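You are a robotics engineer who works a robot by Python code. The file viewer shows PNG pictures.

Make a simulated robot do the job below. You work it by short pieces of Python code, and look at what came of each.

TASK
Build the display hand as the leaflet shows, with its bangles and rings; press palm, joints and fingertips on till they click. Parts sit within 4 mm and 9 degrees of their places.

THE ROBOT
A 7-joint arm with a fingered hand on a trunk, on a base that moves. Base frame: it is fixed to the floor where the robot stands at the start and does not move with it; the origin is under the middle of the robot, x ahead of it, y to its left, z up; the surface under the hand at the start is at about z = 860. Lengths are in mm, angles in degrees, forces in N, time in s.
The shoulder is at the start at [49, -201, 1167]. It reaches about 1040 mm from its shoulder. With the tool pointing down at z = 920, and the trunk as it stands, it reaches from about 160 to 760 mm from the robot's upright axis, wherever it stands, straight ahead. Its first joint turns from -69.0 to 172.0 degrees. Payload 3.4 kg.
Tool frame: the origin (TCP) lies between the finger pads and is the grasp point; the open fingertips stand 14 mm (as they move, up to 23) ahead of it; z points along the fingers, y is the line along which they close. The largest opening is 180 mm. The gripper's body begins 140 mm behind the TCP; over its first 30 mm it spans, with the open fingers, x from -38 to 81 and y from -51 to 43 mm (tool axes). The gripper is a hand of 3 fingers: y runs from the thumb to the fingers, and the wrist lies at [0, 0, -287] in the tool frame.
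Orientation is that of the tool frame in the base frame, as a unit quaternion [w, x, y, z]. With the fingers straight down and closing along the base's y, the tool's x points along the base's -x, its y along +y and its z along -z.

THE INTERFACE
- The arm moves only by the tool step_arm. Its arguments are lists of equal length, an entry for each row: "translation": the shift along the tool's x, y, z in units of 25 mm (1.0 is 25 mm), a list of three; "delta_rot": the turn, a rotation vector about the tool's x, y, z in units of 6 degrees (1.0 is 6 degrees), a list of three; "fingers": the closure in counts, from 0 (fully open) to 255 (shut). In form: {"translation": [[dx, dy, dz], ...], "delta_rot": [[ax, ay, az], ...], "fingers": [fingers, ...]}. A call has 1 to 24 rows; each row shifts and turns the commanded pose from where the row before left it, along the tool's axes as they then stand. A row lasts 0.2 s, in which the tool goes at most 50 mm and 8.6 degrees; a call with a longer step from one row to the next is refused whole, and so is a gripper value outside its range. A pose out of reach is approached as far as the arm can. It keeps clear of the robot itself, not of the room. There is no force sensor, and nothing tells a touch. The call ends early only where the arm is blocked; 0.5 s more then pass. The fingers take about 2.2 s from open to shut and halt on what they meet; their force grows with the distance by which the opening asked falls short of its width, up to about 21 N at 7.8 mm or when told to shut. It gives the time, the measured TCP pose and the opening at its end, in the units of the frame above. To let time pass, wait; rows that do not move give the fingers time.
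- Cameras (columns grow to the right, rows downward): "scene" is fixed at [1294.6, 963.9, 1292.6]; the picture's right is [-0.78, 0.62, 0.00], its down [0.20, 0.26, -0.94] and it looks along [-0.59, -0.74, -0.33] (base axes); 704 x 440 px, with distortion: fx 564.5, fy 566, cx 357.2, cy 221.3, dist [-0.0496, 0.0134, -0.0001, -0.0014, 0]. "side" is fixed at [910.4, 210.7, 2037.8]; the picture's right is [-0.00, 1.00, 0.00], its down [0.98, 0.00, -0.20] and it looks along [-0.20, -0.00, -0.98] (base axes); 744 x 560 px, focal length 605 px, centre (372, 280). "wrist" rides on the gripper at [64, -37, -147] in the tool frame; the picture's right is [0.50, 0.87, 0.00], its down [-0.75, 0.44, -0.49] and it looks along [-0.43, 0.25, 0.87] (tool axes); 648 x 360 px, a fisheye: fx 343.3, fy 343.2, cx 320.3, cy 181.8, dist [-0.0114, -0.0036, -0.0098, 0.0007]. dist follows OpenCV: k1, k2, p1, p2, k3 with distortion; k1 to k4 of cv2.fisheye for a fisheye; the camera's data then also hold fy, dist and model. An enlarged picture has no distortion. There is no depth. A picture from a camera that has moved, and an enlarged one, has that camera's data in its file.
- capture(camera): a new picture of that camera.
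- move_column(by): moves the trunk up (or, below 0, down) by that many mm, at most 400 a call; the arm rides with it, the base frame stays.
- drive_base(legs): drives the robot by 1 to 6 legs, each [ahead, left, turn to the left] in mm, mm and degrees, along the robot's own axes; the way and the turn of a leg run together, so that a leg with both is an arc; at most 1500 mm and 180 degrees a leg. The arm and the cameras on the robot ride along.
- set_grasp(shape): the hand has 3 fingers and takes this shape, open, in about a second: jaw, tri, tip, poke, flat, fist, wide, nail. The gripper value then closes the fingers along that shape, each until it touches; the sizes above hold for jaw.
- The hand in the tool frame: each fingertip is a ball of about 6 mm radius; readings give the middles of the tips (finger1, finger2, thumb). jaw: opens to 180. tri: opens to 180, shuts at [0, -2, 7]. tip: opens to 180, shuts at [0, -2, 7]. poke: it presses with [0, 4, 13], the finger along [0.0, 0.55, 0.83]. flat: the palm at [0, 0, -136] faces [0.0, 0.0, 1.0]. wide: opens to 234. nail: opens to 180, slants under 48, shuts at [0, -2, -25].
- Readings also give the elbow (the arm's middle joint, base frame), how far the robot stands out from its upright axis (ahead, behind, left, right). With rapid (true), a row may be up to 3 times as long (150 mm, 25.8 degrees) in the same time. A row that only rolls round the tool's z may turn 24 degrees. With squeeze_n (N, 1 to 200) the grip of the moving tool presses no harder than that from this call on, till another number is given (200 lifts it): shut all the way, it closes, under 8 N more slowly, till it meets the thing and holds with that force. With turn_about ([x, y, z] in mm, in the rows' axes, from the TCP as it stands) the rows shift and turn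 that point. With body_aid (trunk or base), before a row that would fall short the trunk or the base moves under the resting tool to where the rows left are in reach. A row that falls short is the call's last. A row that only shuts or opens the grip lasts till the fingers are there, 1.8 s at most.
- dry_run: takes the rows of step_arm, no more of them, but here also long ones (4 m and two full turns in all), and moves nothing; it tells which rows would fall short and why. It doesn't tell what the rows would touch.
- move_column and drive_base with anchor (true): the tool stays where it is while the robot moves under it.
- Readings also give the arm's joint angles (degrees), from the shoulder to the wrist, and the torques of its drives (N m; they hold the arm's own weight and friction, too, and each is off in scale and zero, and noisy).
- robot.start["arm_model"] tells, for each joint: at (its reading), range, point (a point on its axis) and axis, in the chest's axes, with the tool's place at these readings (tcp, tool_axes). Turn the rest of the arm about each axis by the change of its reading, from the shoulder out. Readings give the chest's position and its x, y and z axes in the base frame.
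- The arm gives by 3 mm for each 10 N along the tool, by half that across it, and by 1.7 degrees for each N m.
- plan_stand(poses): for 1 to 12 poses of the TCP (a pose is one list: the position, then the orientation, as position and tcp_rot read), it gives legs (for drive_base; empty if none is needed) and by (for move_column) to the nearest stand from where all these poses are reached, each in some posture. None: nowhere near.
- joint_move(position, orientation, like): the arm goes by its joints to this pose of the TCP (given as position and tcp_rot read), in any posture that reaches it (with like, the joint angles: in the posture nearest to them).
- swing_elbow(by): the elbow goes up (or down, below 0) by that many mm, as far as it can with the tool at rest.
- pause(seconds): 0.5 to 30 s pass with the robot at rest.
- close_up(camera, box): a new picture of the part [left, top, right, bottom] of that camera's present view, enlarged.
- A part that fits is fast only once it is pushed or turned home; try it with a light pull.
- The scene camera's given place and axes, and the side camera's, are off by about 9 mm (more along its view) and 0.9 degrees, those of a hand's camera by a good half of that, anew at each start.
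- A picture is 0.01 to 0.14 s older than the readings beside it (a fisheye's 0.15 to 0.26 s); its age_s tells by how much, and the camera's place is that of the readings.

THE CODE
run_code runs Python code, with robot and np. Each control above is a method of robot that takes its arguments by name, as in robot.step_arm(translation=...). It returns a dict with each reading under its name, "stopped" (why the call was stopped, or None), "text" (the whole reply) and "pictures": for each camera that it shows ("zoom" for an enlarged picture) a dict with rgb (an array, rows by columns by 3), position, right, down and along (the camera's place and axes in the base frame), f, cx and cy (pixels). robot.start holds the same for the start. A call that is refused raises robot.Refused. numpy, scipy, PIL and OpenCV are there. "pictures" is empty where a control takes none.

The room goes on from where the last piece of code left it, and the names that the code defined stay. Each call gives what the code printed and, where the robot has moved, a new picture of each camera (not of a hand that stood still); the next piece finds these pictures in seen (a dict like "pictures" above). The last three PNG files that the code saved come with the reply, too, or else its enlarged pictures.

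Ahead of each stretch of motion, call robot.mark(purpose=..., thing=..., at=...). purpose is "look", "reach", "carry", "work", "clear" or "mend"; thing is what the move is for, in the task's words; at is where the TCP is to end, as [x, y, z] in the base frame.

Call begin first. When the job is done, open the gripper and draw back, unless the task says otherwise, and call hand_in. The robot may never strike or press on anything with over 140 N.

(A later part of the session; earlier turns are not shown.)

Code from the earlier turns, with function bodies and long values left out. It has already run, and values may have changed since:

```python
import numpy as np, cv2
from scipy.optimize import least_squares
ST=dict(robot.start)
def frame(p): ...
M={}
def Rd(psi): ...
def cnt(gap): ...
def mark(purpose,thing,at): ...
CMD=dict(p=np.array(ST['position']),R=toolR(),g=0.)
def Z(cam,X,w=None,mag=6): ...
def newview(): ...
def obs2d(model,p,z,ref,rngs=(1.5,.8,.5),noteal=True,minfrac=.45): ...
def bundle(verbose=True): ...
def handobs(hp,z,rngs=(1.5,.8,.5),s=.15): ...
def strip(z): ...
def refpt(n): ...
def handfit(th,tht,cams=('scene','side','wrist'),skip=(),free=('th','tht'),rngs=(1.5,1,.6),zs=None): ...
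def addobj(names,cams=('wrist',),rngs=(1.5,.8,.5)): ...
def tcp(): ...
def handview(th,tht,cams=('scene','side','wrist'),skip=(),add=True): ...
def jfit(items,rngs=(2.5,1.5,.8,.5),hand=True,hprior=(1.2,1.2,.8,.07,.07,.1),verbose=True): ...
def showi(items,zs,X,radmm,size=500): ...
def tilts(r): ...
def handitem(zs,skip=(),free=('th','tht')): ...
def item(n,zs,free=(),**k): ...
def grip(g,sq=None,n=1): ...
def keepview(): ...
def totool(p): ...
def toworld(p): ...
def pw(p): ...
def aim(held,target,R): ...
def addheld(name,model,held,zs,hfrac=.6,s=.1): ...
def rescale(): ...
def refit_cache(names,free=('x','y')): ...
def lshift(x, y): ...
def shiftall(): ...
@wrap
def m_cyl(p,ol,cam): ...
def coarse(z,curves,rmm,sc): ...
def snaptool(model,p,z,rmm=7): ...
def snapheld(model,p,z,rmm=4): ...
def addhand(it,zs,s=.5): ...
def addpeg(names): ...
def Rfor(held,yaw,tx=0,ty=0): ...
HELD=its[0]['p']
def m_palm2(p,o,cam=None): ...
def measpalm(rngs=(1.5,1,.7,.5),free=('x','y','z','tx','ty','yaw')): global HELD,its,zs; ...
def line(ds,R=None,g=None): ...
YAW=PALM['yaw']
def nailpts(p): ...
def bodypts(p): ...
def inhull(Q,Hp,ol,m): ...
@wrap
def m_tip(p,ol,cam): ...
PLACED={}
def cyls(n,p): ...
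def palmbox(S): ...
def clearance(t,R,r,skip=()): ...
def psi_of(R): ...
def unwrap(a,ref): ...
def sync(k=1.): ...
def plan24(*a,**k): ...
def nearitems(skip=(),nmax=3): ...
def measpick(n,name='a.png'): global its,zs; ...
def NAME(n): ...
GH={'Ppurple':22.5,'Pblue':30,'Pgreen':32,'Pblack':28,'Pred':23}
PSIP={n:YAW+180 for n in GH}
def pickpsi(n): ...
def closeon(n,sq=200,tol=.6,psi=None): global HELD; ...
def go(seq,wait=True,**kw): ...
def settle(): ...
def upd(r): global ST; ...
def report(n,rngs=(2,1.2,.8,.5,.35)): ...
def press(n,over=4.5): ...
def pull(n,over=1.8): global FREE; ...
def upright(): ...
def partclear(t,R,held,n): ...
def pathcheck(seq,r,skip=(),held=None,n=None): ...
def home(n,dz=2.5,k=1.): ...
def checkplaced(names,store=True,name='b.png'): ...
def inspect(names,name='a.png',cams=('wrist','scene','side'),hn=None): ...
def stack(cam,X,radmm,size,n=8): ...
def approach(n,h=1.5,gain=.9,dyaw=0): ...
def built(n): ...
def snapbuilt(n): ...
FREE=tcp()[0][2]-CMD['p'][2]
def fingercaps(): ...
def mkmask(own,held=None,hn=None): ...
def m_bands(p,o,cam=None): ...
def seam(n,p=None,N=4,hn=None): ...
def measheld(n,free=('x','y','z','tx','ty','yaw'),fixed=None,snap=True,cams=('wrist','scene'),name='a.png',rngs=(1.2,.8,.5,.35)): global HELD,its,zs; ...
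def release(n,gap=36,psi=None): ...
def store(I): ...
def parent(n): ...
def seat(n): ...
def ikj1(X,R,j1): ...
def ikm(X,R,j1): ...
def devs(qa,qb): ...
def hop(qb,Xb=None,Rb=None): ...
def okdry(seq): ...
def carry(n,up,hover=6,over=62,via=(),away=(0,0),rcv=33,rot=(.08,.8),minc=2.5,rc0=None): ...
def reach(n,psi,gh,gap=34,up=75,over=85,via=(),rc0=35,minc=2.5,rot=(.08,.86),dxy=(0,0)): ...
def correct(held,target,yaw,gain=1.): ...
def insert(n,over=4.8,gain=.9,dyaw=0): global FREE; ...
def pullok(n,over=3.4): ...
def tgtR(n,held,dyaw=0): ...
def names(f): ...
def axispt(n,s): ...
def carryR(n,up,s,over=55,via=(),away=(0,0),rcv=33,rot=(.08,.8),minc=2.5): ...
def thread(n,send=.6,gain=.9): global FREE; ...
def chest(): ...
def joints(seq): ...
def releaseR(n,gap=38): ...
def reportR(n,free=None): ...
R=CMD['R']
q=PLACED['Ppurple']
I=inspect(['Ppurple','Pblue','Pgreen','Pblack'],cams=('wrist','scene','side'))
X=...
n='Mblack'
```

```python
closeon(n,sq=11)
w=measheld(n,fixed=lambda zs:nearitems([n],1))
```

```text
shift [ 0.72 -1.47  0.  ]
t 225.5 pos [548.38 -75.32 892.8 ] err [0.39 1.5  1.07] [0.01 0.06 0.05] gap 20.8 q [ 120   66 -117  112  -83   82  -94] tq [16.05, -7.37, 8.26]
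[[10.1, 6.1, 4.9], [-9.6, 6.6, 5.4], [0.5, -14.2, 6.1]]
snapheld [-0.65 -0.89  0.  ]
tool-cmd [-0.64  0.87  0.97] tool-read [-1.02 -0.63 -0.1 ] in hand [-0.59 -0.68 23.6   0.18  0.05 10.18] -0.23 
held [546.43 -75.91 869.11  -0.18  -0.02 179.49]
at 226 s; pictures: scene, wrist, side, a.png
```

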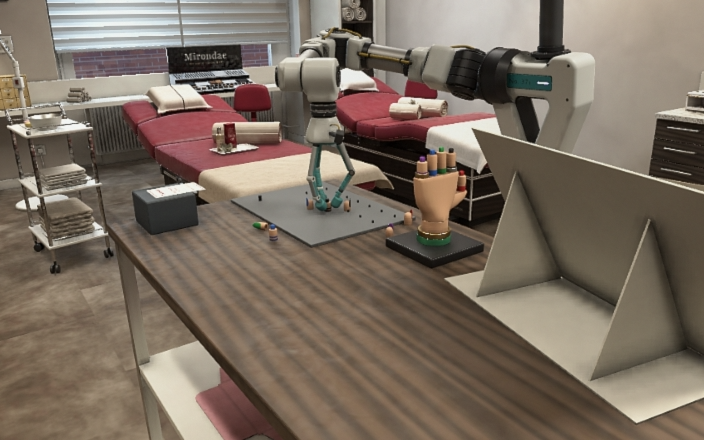

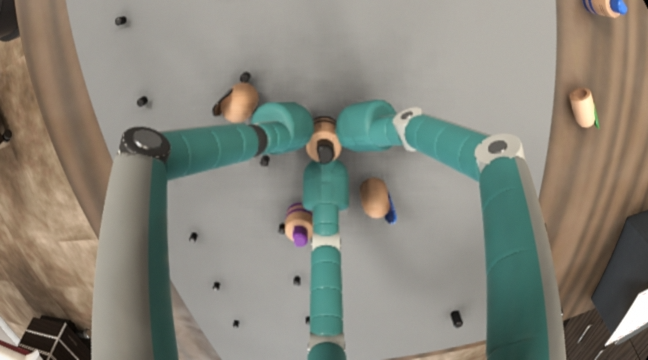

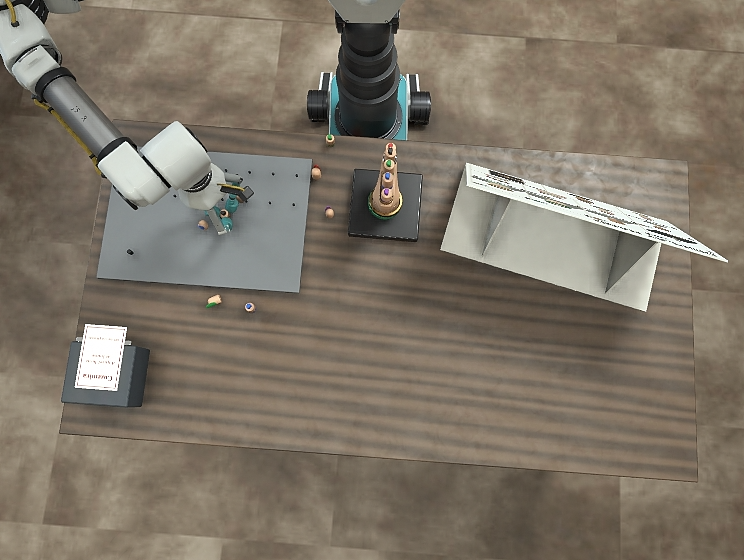

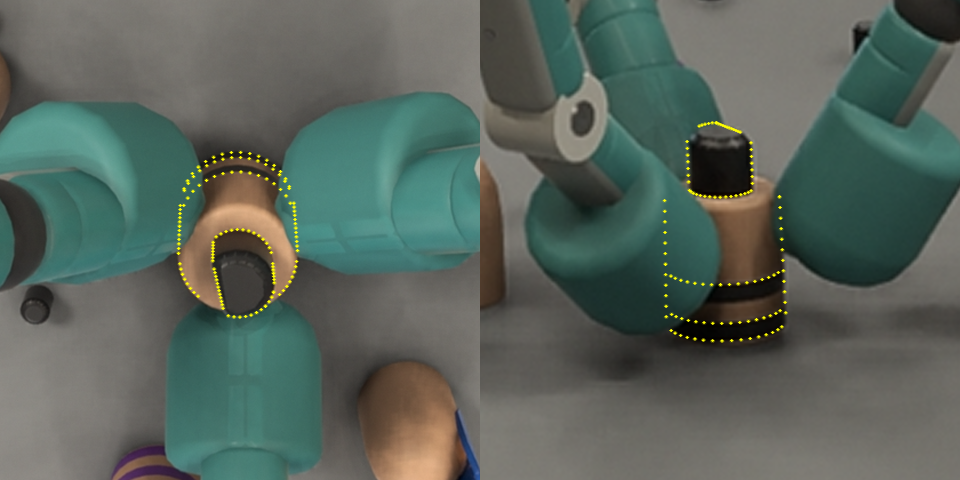

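```python
w=carry(n,90,hover=6,over=55,via=[np.array([505,130,1110.])],away=(1.,-1.))
```

```text
rows 22 psi 134
path clearance {'Mpurple': (19.5, 13.1), 'Tblue': (19.0, 11.3), 'Tblack': (17.3, 6.9), 'Pgreen': (15.4, 11.2)} (6.6, 'Pblack')
t 230.8 pos [ 482.21  245.86 1091.08] err [-1.   -0.15  1.89] [0.19 0.09 0.15] gap 20.7 q [ 141   20 -111  104  -50   79   28] tq [17.76, 0.21, 6.53]
snap [-0.48  0.46  0.  ]
snapheld [-0.07 -0.54  0.  ]
tool-cmd [-1.49  0.3   1.49] tool-read [-0.49  0.45 -0.4 ] in hand [-0.26 -1.15 22.26  0.8   0.54  9.22] -0.03 
held [ 482.4   247.38 1068.42   -0.15    0.82   85.  ]
off [ 0.02 -0.55 17.82] yaw -0.84 [[10.1, 6.1, 4.9], [-9.6, 6.6, 5.4], [0.5, -14.2, 6.1]]
at 231 s; pictures: scene, wrist, side, a.png
```

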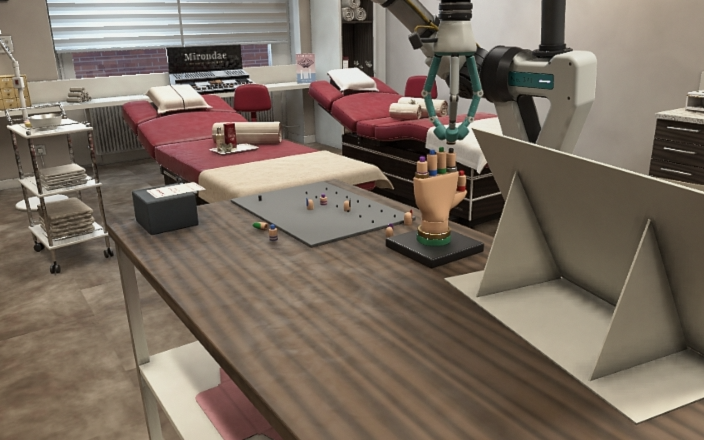

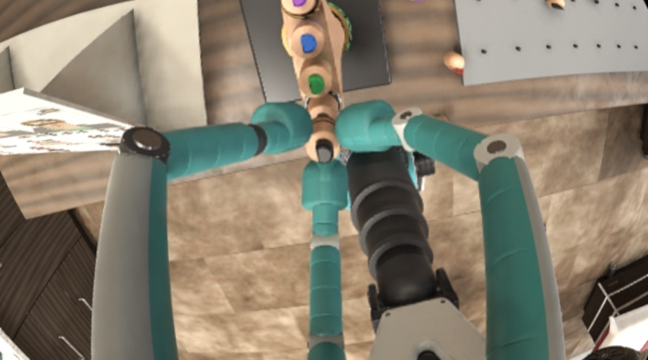

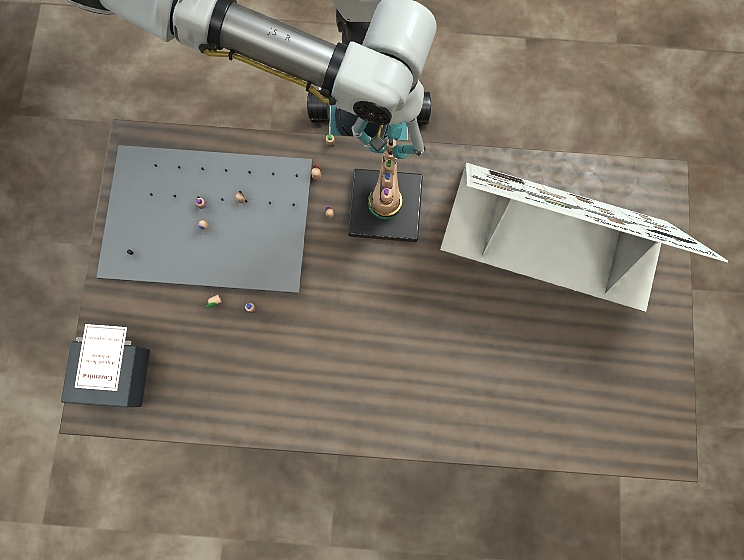

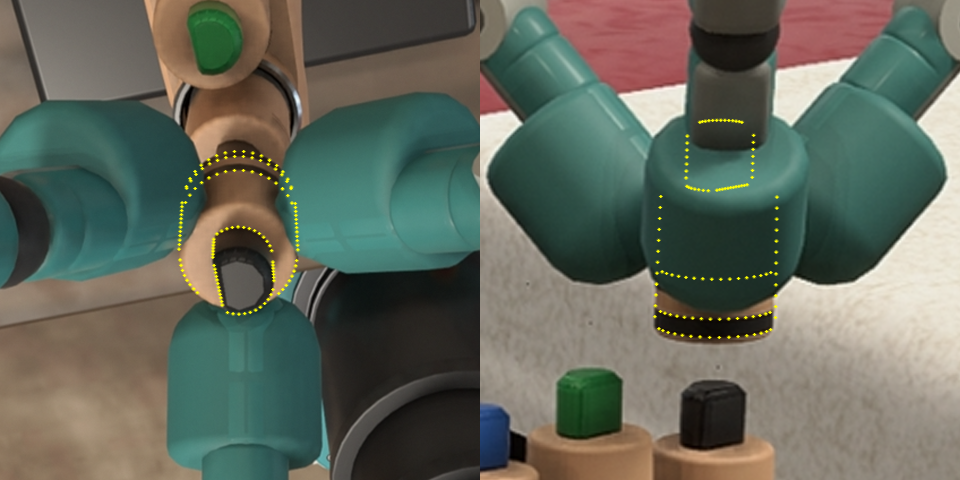

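```python
w=insert(n,over=4.6)
```

```text
t 233.7 pos [ 481.84  246.61 1072.36] err [-1.05  0.18  5.61] [ 0.38 -0.05 -0.12] gap 21.0 q [ 140   20 -111  106  -52   77   29] tq [14.36, -2.76, 3.84]
snap [-1.34  0.88  0.  ]
snapheld [-0.47  0.05 -0.  ]
tool-cmd [-2.54  1.14  5.23] tool-read [-1.49  0.96 -0.37] in hand [ 0.25 -0.85 20.97  0.37  2.1   9.38] -0.15 
held [ 481.52  248.2  1051.04   -1.43   -0.19   85.7 ]
off [-0.86  0.27  0.45] yaw -0.14 [[10.0, 4.7, 5.1], [-9.6, 6.6, 5.4], [0.5, -14.2, 6.1]]
at 234 s; pictures: scene, wrist, side, a.png
```

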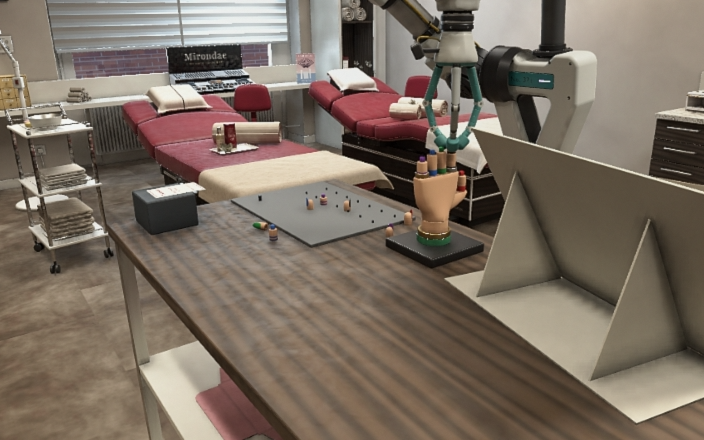

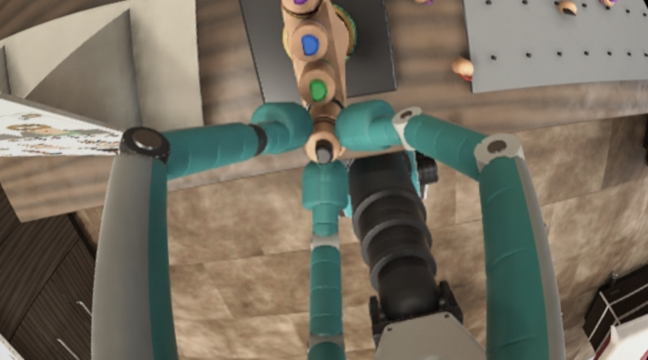

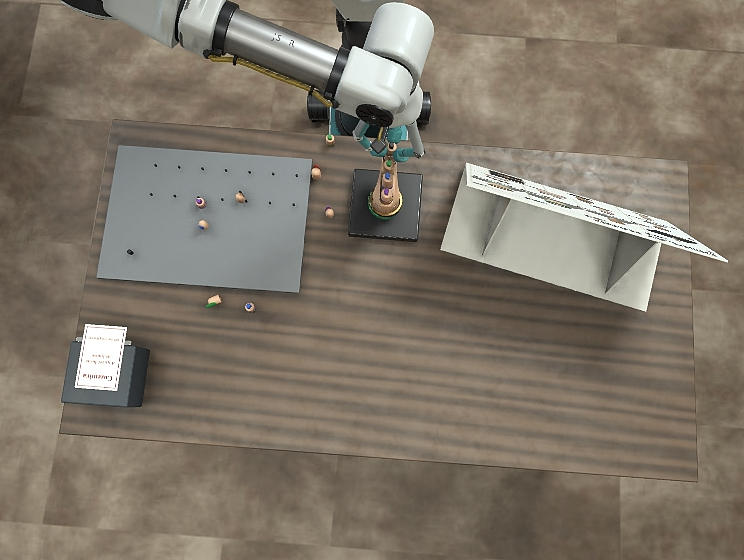

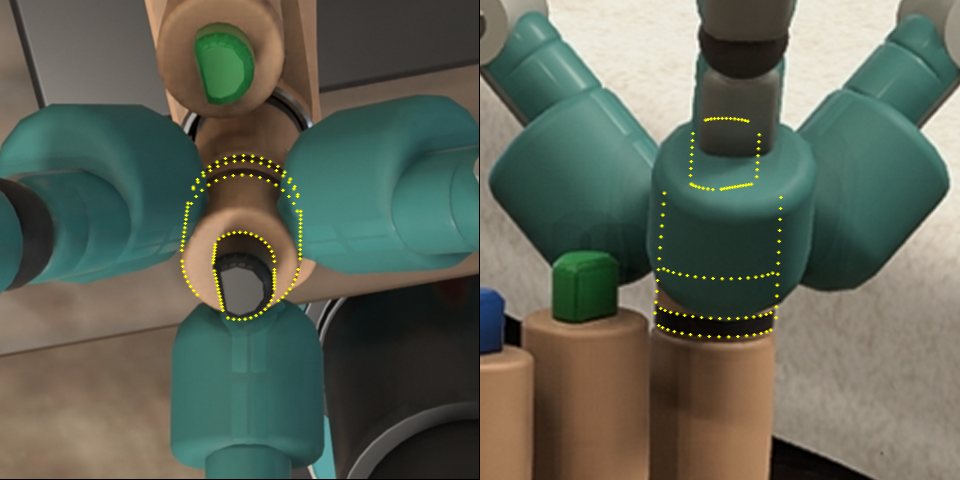

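```python
pullok(n)
```

```text
t 235.0 pos [ 481.71  246.44 1073.92] err [-1.18  0.01  0.02] [ 0.15 -0.04  0.02] gap 20.2 q [ 140   20 -111  106  -52   77   29] tq [18.96, 0.0, 7.17]
snap [-0.79  0.73  0.  ]
snapheld [ 0.23 -0.02  0.  ]
tool-cmd [-2.04  0.89 -0.17] tool-read [-0.86  0.87 -0.19] in hand [ 0.75 -1.28 19.73  1.09  1.46  7.98] 0.35 
held [ 482.65  247.81 1054.03   -0.87    0.37   84.41]
off [ 0.27 -0.13  3.43] yaw -1.43 [[9.7, 6.2, 5.8], [-9.4, 6.1, 6.0], [0.5, -14.2, 6.1]]
rose 2.99 arm gives -1.66
Traceback (most recent call last):
  File "code114", line 1, in <module>
    pullok(n)
    ~~~~~~^^^
  File "code83", line 4, in pullok
    assert w['z']-z0<.55 and d<-1.0,'not fast'
           ^^^^^^^^^^^^^^^^^^^^^^^^
AssertionError: not fast
at 235 s; pictures: scene, wrist, side, a.png
```

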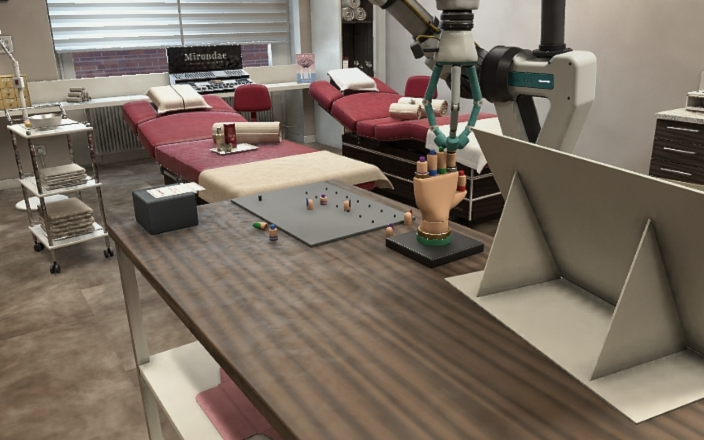

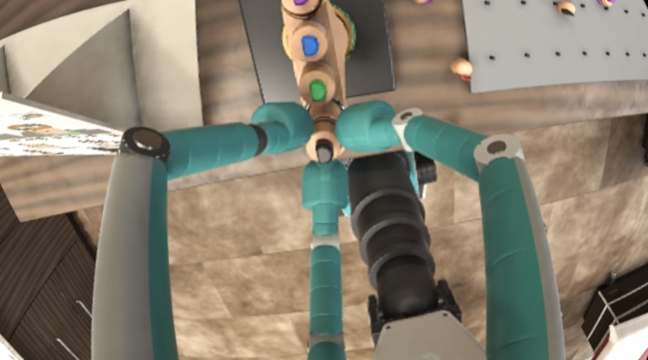

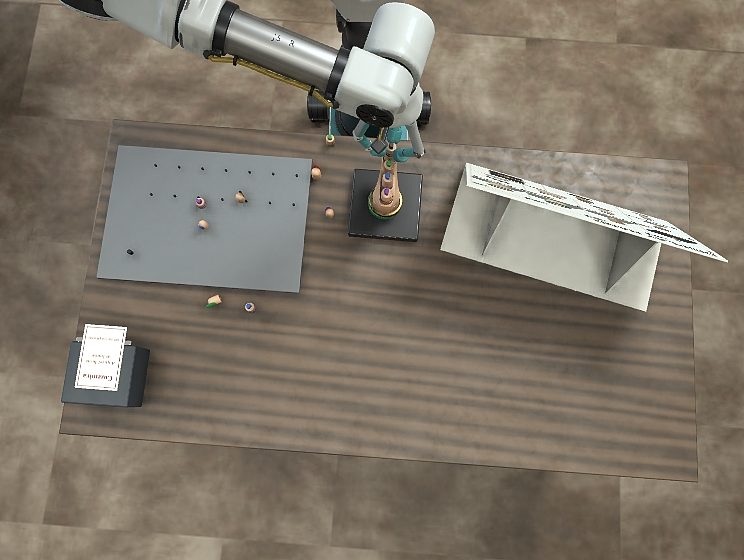

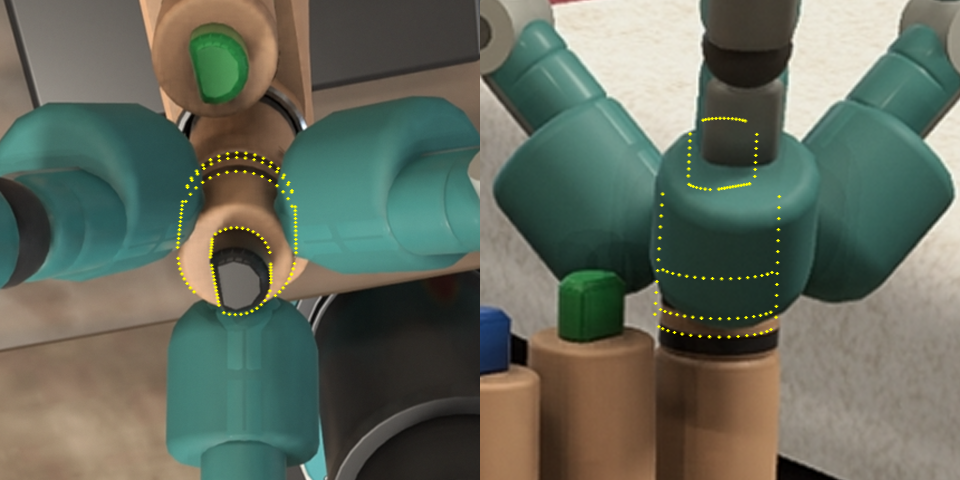

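```python
HELD.update(z=22.4,x=-.1,y=-1.0,ws=0,tx=.6,ty=1.2,yaw=9.2)
mark('work',NAME(n),CMD['p']+[0,0,2.2]);go(line([[0,0,1.1],[0,0,2.2]]))
def report2(n,zoff=.7):
    """start the fit from the part standing on its seat"""
    snapbuilt(n);t,R=tcp();w=toworld(HELD);HELD['z']+=w['z']-(seat(n)[2]+zoff)
    w=measheld(n,fixed=built(n),rngs=(1.0,.8,.5,.35),snap=False);print('off',frame(w)[0]-seat(n),'yaw',round(w['yaw']-YAW,2),ST['fingertips']);return w
w=report2(n)
```

```text
t 236.0 pos [ 481.25  246.71 1074.81] err [-1.64  0.27 -1.29] [0.14 0.11 0.05] gap 20.0 q [ 140   20 -111  106  -52   77   29] tq [19.58, 0.55, 7.98]
snap [-0.24  0.58  0.  ]
tool-cmd [-2.17  0.88 -1.75] tool-read [-0.53  0.61 -0.47] in hand [-0.03 -0.84 22.97  0.48  1.42  8.85] -0.05 
held [ 481.66  248.06 1051.39   -0.97   -0.08   85.33]
off [-0.72  0.13  0.79] yaw -0.51 [[9.7, 6.2, 5.8], [-9.4, 6.1, 6.0], [0.5, -14.2, 6.1]]
at 236 s; pictures: scene, wrist, side, a.png
```

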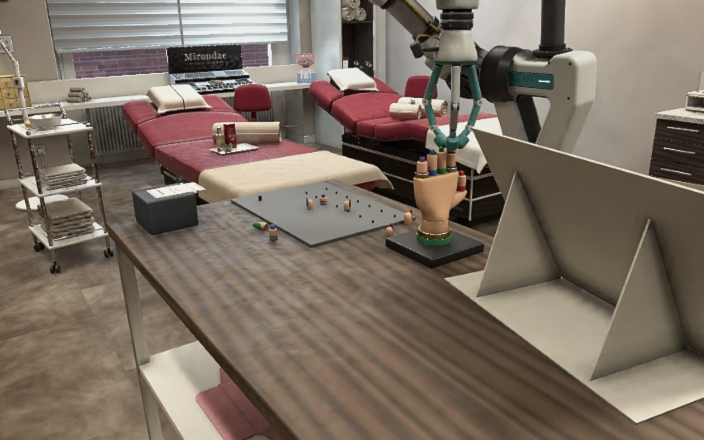

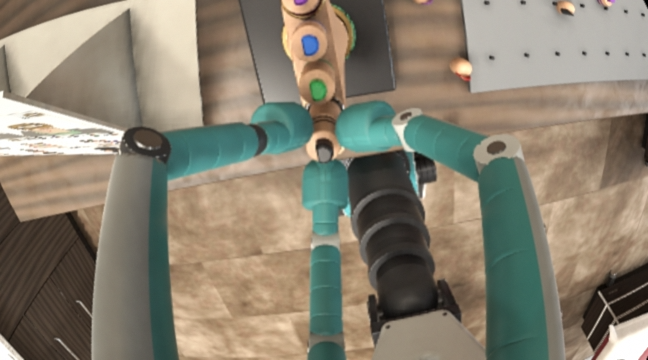

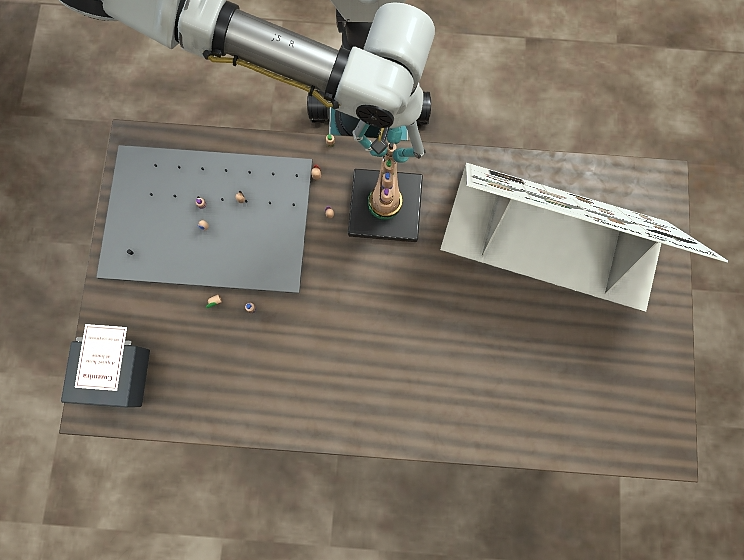

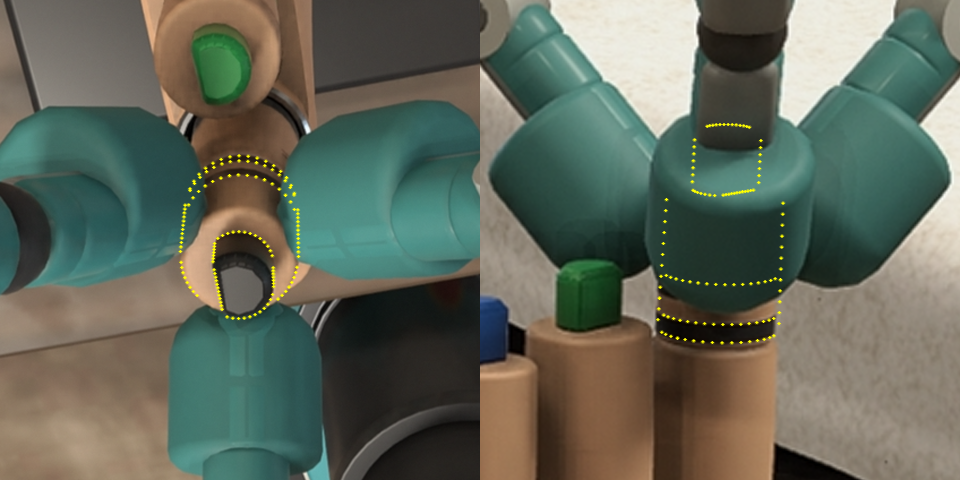

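```python
def pullok(n,over=4.0):
    global FREE
    FREE=min(FREE,.4);z0=toworld(HELD)['z'];D=(tcp()[0][2]-CMD['p'][2])-FREE+over
    mark('work',NAME(n),CMD['p']+[0,0,D]);go(line([[0,0,D*.4],[0,0,D*.8],[0,0,D]]))
    w=report2(n,z0+.3-seat(n)[2]);d=tcp()[0][2]-CMD['p'][2]-FREE;print('rose',round(w['z']-z0,2),'arm gives',round(d,2))
    assert w['z']-z0<.7 and d<-1.3,'not fast'
FREE=.4
release(n,gap=34)
n='Mgreen'
reach(n,pickpsi(n),GH[n],gap=34,up=62,over=85,rc0=30)
measpick(n)
store(inspect(['Pblack','Mblack'],name='b.png',cams=('scene','side')))
```

```text
t 237.8 pos [ 482.64  247.83 1076.45] err [-1.    0.79  0.5 ] [0.26 0.05 0.03] gap 34.2 q [ 141   20 -112  106  -51   77   28] tq [18.14, 0.24, 6.55]
rows 14
path clearance {'Pgreen': (10.5, 9.3), 'Pblack': (14.9, 14.7), 'Mblack': (6.5, 1.8), 'Mgreen': (8.1, 9.7)} (99, None)
t 241.5 pos [380.19 131.06 889.1 ] err [-1.98  1.41  1.62] [ 0.18  0.07 -0.01] gap 34.3 q [ 133   30 -126  137  -77   58   66] tq [16.76, -2.72, 5.28]
snap [-0.43 -0.08  0.  ]
tool [379.42 131.09 888.63] -cmd [-2.74  1.44  1.15] [ 0.18  0.08 -0.01] -read [-0.76  0.03 -0.47  0.    0.01  0.  ]
  Mgreen {} ['wr 132/137 0.07']
  Mgreen {'yaw': 115.96} ['wr 132/137 0.07']
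part in tool [ 2.61 -1.8  28.37] tips [[20.1, 12.6, 7.0], [-20.0, 11.8, 6.5], [-0.4, -22.9, 7.0]]
  Pblack {'x': 481.9, 'y': 247.33, 'z': 1015.09, 'tx': -0.66, 'ty': -0.01, 'yaw': 80.35} ['sc 24/102 0.05', 'si 19/115 0.15']
Pblack off [-0.1   0.29  0.93]
  Mblack {'x': 482.12, 'y': 248.31, 'z': 1051.63, 'tx': -0.94, 'ty': -0.29, 'yaw': 87.18} ['sc 103/118 0.11', 'si 127/132 0.06']
Mblack off [-0.26  0.38  1.04]
at 241 s; pictures: scene, wrist, side, a.png, b.png
```

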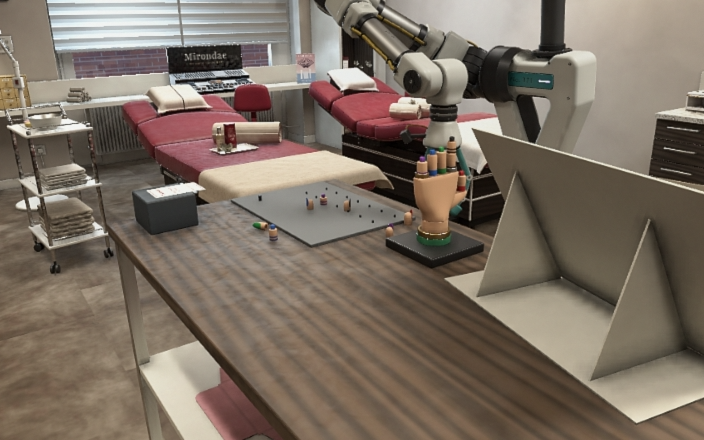

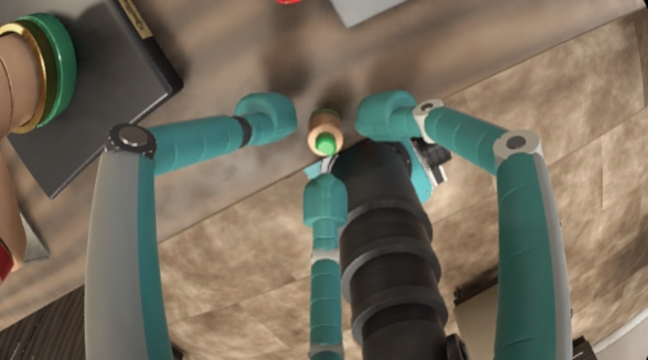

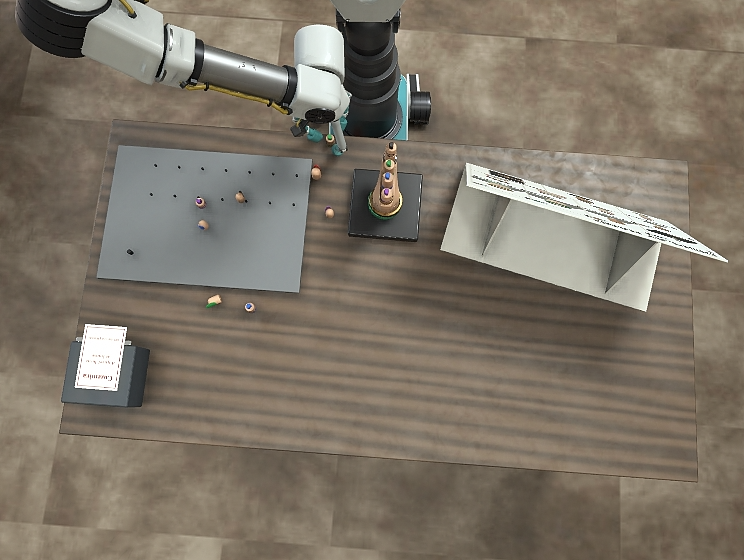

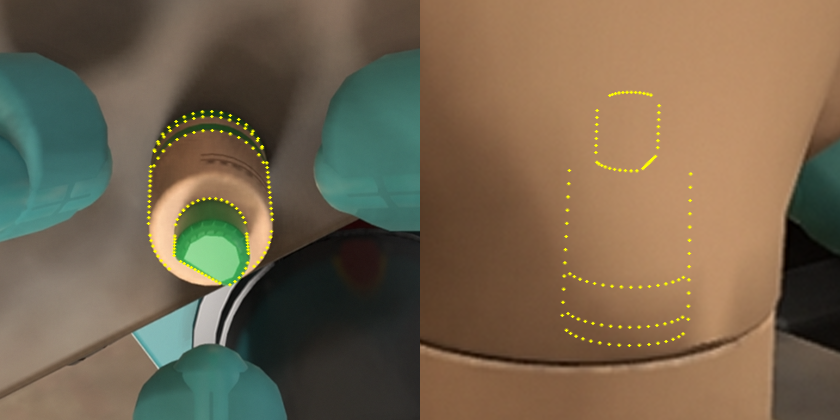

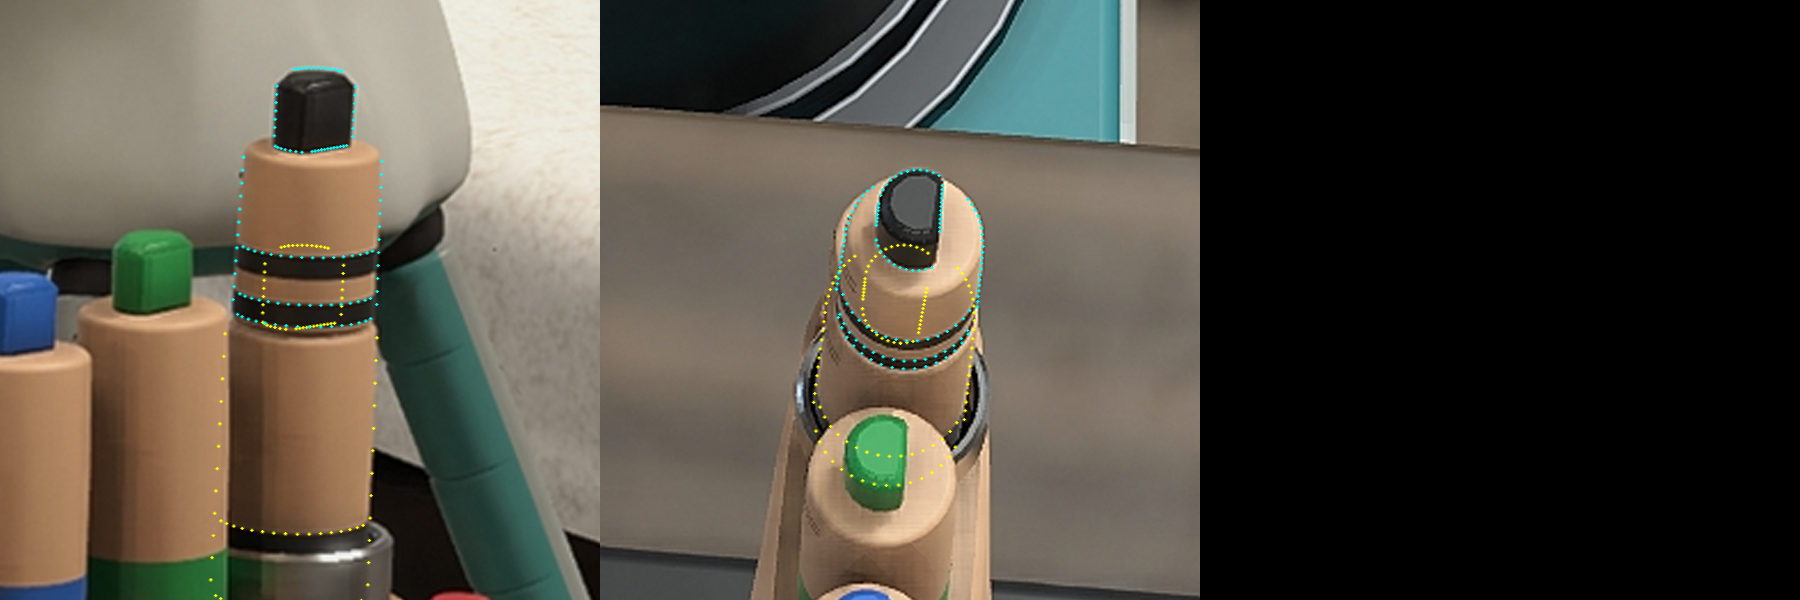

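```python
def fixparent(k):
    """a covered part leans toward the foot of the part on it"""
    q=PLACED[parent(k)];c=frame(PLACED[k])[0]-frame(q)[0]
    q.update(yaw=YAW,tx=0,ty=0)
    def f(a):
        return (frame(dict(q,tx=a[0],ty=a[1]))[1][:,2]*np.linalg.norm(c)-c)[:2]
    a=least_squares(f,[0,0]).x;q.update(tx=a[0],ty=a[1]);print(parent(k),'leans',a)
def lookat(k,name='b.png'):
    store(inspect([k],name=name,cams=('scene','side')));fixparent(k)
PLACED['Pblack'].update(x=481.96,y=247.2,z=1015.2);fixparent('Mblack')
closeon(n,sq=11)
w=measheld(n,free=('x','y','tx','ty','yaw'),cams=('wrist','side'),fixed=lambda zs:nearitems([n],1))
```

```text
Pblack leans [-1.74  0.25]
shift [ 2.33 -1.23 -1.15]
t 243.5 pos [383.27 130.2  888.04] err [-1.22  1.78  1.72] [ 0.22  0.02 -0.08] gap 21.4 q [ 133   31 -127  137  -77   58   65] tq [16.37, -3.34, 5.08]
[[10.7, 7.0, 5.8], [-9.7, 6.2, 5.3], [-0.4, -13.8, 5.3]]
snapheld [ 0.21 -0.71  0.  ]
tool-cmd [-1.87  0.77  1.72] tool-read [-0.65 -1.01  0.  ] in hand [-0.19 -0.71 27.23 -0.28 -0.67 -3.84] -0.55 
held [383.16 129.78 860.82   0.72   0.04 112.12]
at 244 s; pictures: scene, wrist, side, a.png
```

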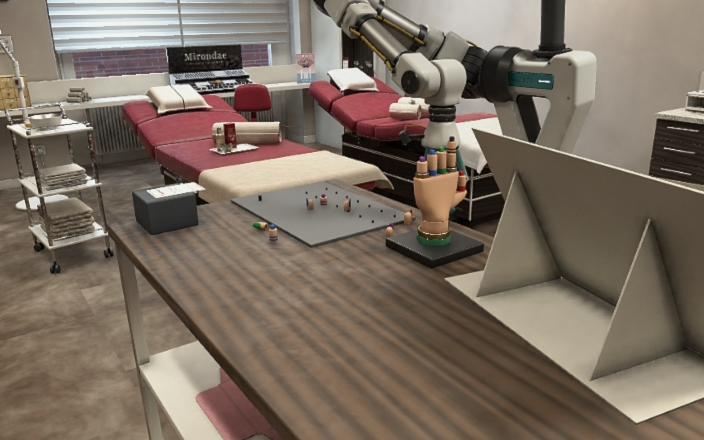

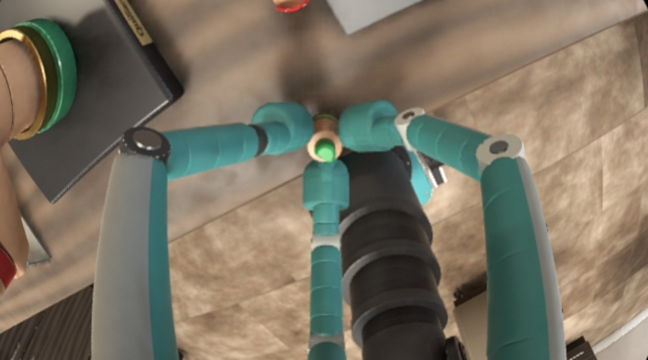

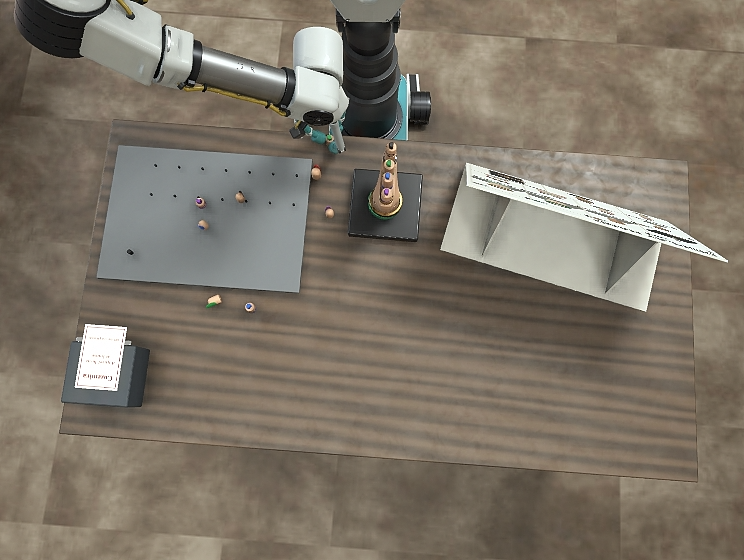

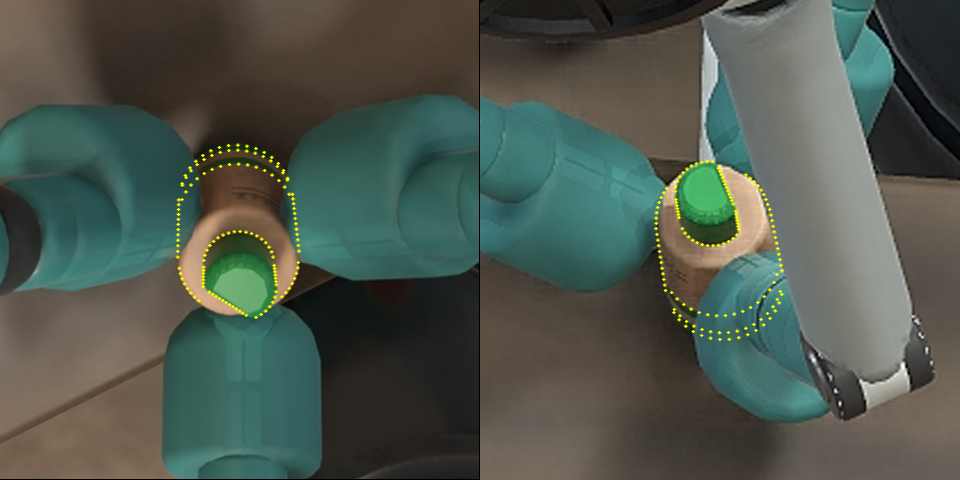

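```python
w=carry(n,110,hover=6,over=55,via=[np.array([440,170,1140.])],away=(1.5,-1.))
```

```text
rows 15 psi 90
path clearance {'Mblack': (11.4, 6.2)} (6.4, 'Pgreen')
t 247.5 pos [ 506.05  245.99 1099.78] err [-1.53  1.67  1.93] [0.14 0.13 0.05] gap 20.6 q [ 145   18 -118  100  -44   78   64] tq [18.13, 0.13, 5.86]
snap [-0.81 -0.3   0.  ]
snapheld [ 0.61 -1.29 -0.  ]
tool-cmd [-2.31  1.42  1.37] tool-read [-0.78 -0.24 -0.56] in hand [ 0.53 -1.55 26.26  1.14 -1.08 -2.42] -0.46 
held [ 506.66  245.07 1072.96    0.55    1.56   87.31]
off [-0.03 -0.23 17.33] yaw 1.47 [[10.9, 6.2, 5.0], [-8.9, 4.6, 5.2], [0.1, -13.4, 6.1]]
at 247 s; pictures: scene, wrist, side, a.png
```

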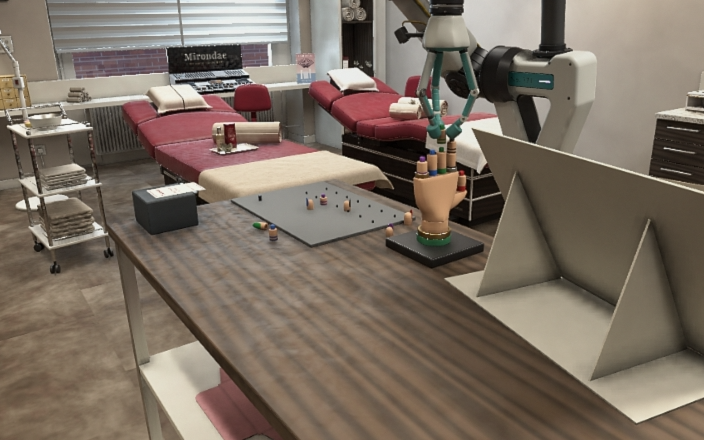

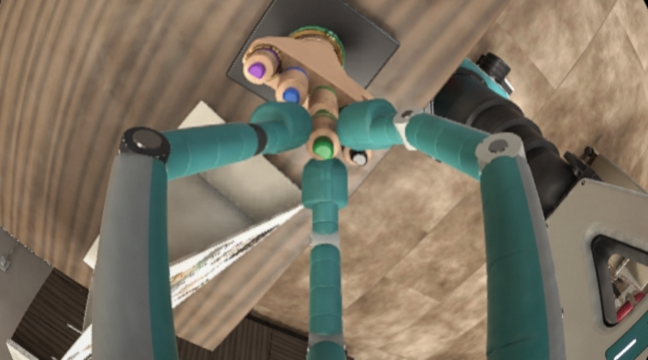

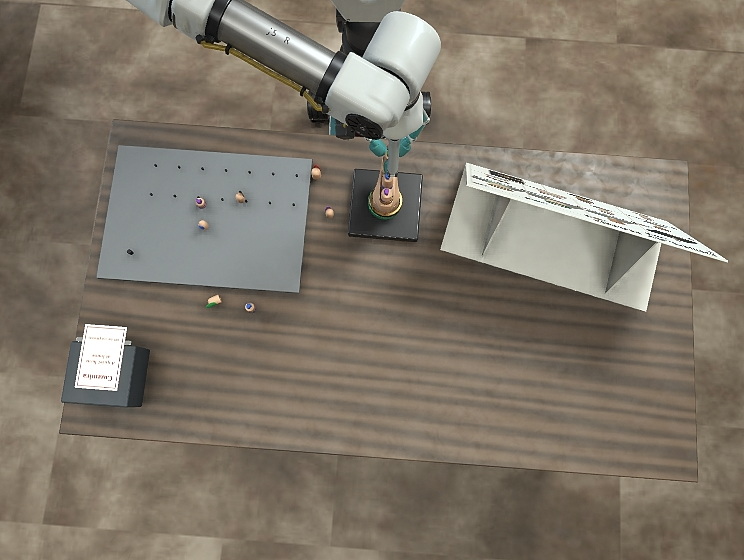

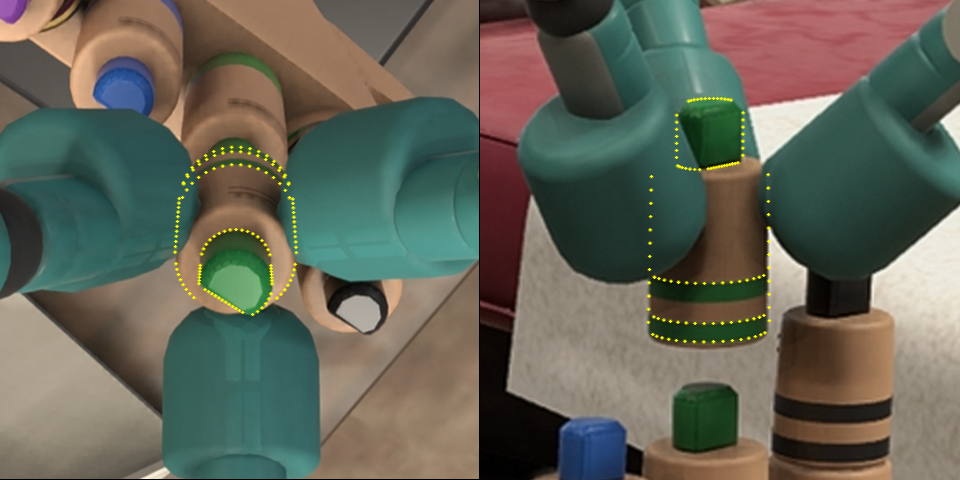

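```python
w=insert(n,over=4.6,dyaw=.8)
```

```text
t 250.4 pos [ 506.39  245.56 1081.14] err [-0.52  0.75  5.27] [0.19 0.01 0.05] gap 21.9 q [ 145   17 -118  102  -47   75   67] tq [14.25, -1.13, 2.92]
snap [-1.2   0.57  0.  ]
snapheld [-0.77 -0.47 -0.  ]
tool-cmd [-1.66  1.55  4.77] tool-read [-1.14  0.81 -0.5 ] in hand [ 0.41 -1.24 24.52  3.13 -1.33 -2.82] -0.41 
held [ 507.06  245.57 1056.17    0.31    1.84   86.19]
off [0.36 0.27 0.54] yaw 0.35 [[11.0, 5.1, 5.1], [-10.9, 5.0, 5.5], [0.1, -13.4, 6.1]]
at 250 s; pictures: scene, wrist, side, a.png
```

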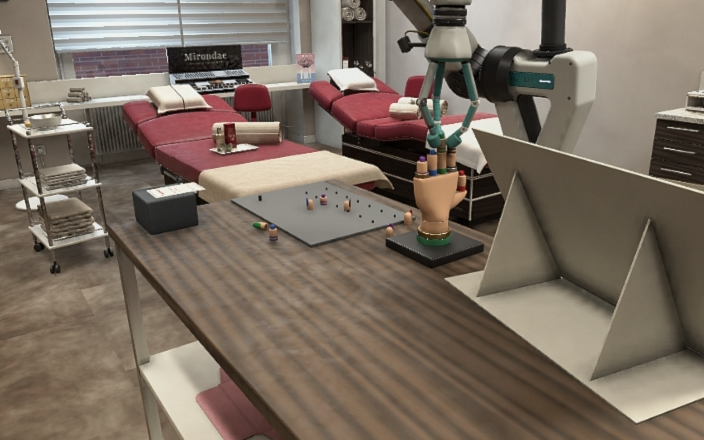

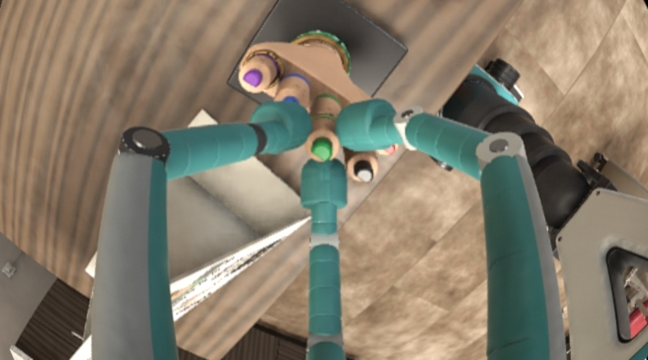

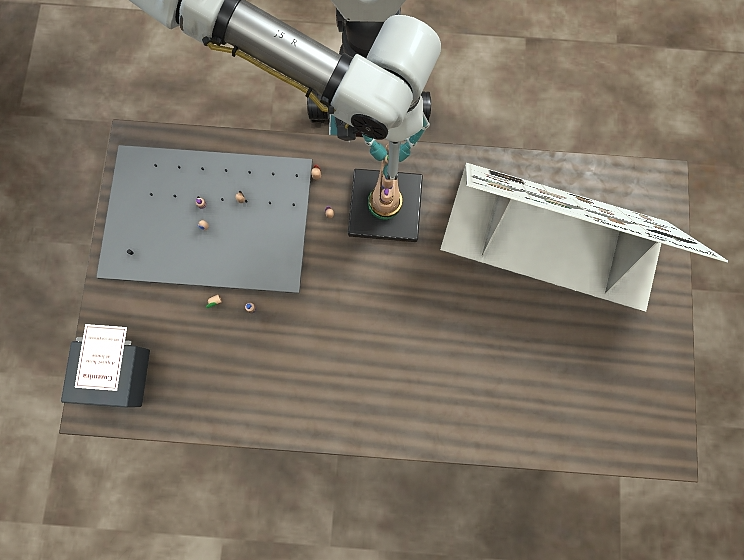

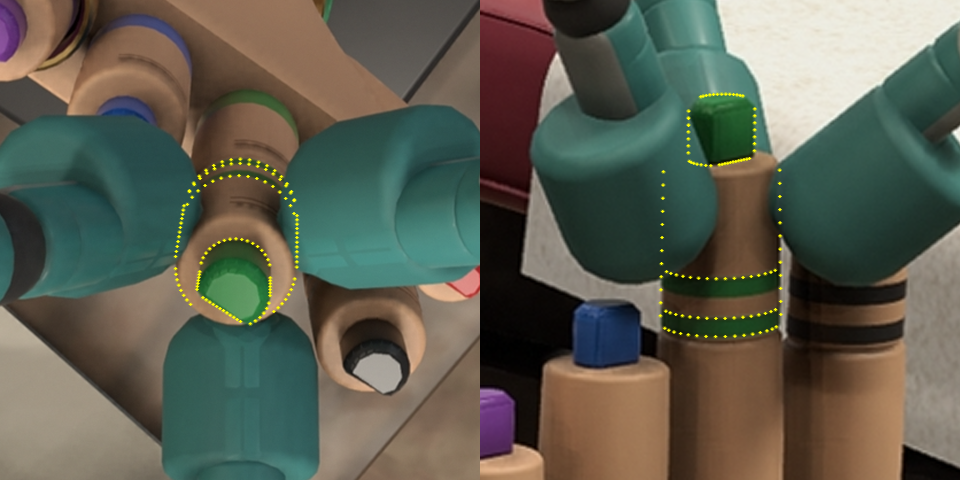

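```python
def lean(n):
    """offset of the held part, at the grip, from the finger's ideal line"""
    w=toworld(HELD);c,R=frame(w);return (c+R[:,2]*(HELD['z']-6)-seat('P'+n[1:]))[:2]
def pullok(n,over=4.0,k=.75):
    global FREE
    FREE=min(FREE,.4);z0=toworld(HELD)['z'];D=(tcp()[0][2]-CMD['p'][2])-FREE+over;e=-k*lean(n)
    if np.linalg.norm(e)<.5: e*=0
    print('straighten',e)
    mark('work',NAME(n),CMD['p']+[e[0],e[1],D]);go(line([[0,0,D*.4],[e[0]*.6,e[1]*.6,D*.8],[e[0],e[1],D]]))
    w=report2(n,z0+.3-seat(n)[2]);d=tcp()[0][2]-CMD['p'][2]-FREE;print('rose',round(w['z']-z0,2),'arm gives',round(d,2),'lean',lean(n))
    assert w['z']-z0<.7 and d<-1.3,'not fast'
pullok(n)
```

```text
straighten [-1.21 -0.14]
t 251.7 pos [ 504.21  245.   1082.85] err [-1.5   0.33 -1.39] [0.07 0.1  0.06] gap 21.6 q [ 145   18 -118  102  -46   76   67] tq [20.75, 1.59, 7.2]
snap [-1.17  0.57  0.  ]
tool-cmd [-2.64  0.71 -1.55] tool-read [-1.15  0.39 -0.16] in hand [ 0.43 -1.79 26.06  1.26 -1.32 -3.55] -0.34 
held [ 505.41  244.49 1056.69    0.15    0.08   85.48]
off [-1.29 -0.82  1.06] yaw -0.36 [[10.7, 5.5, 4.9], [-10.9, 5.0, 5.5], [0.1, -13.4, 6.1]]
rose 0.52 arm gives -1.95 lean [-0.61 -0.85]
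at 252 s; pictures: scene, wrist, side, a.png
```

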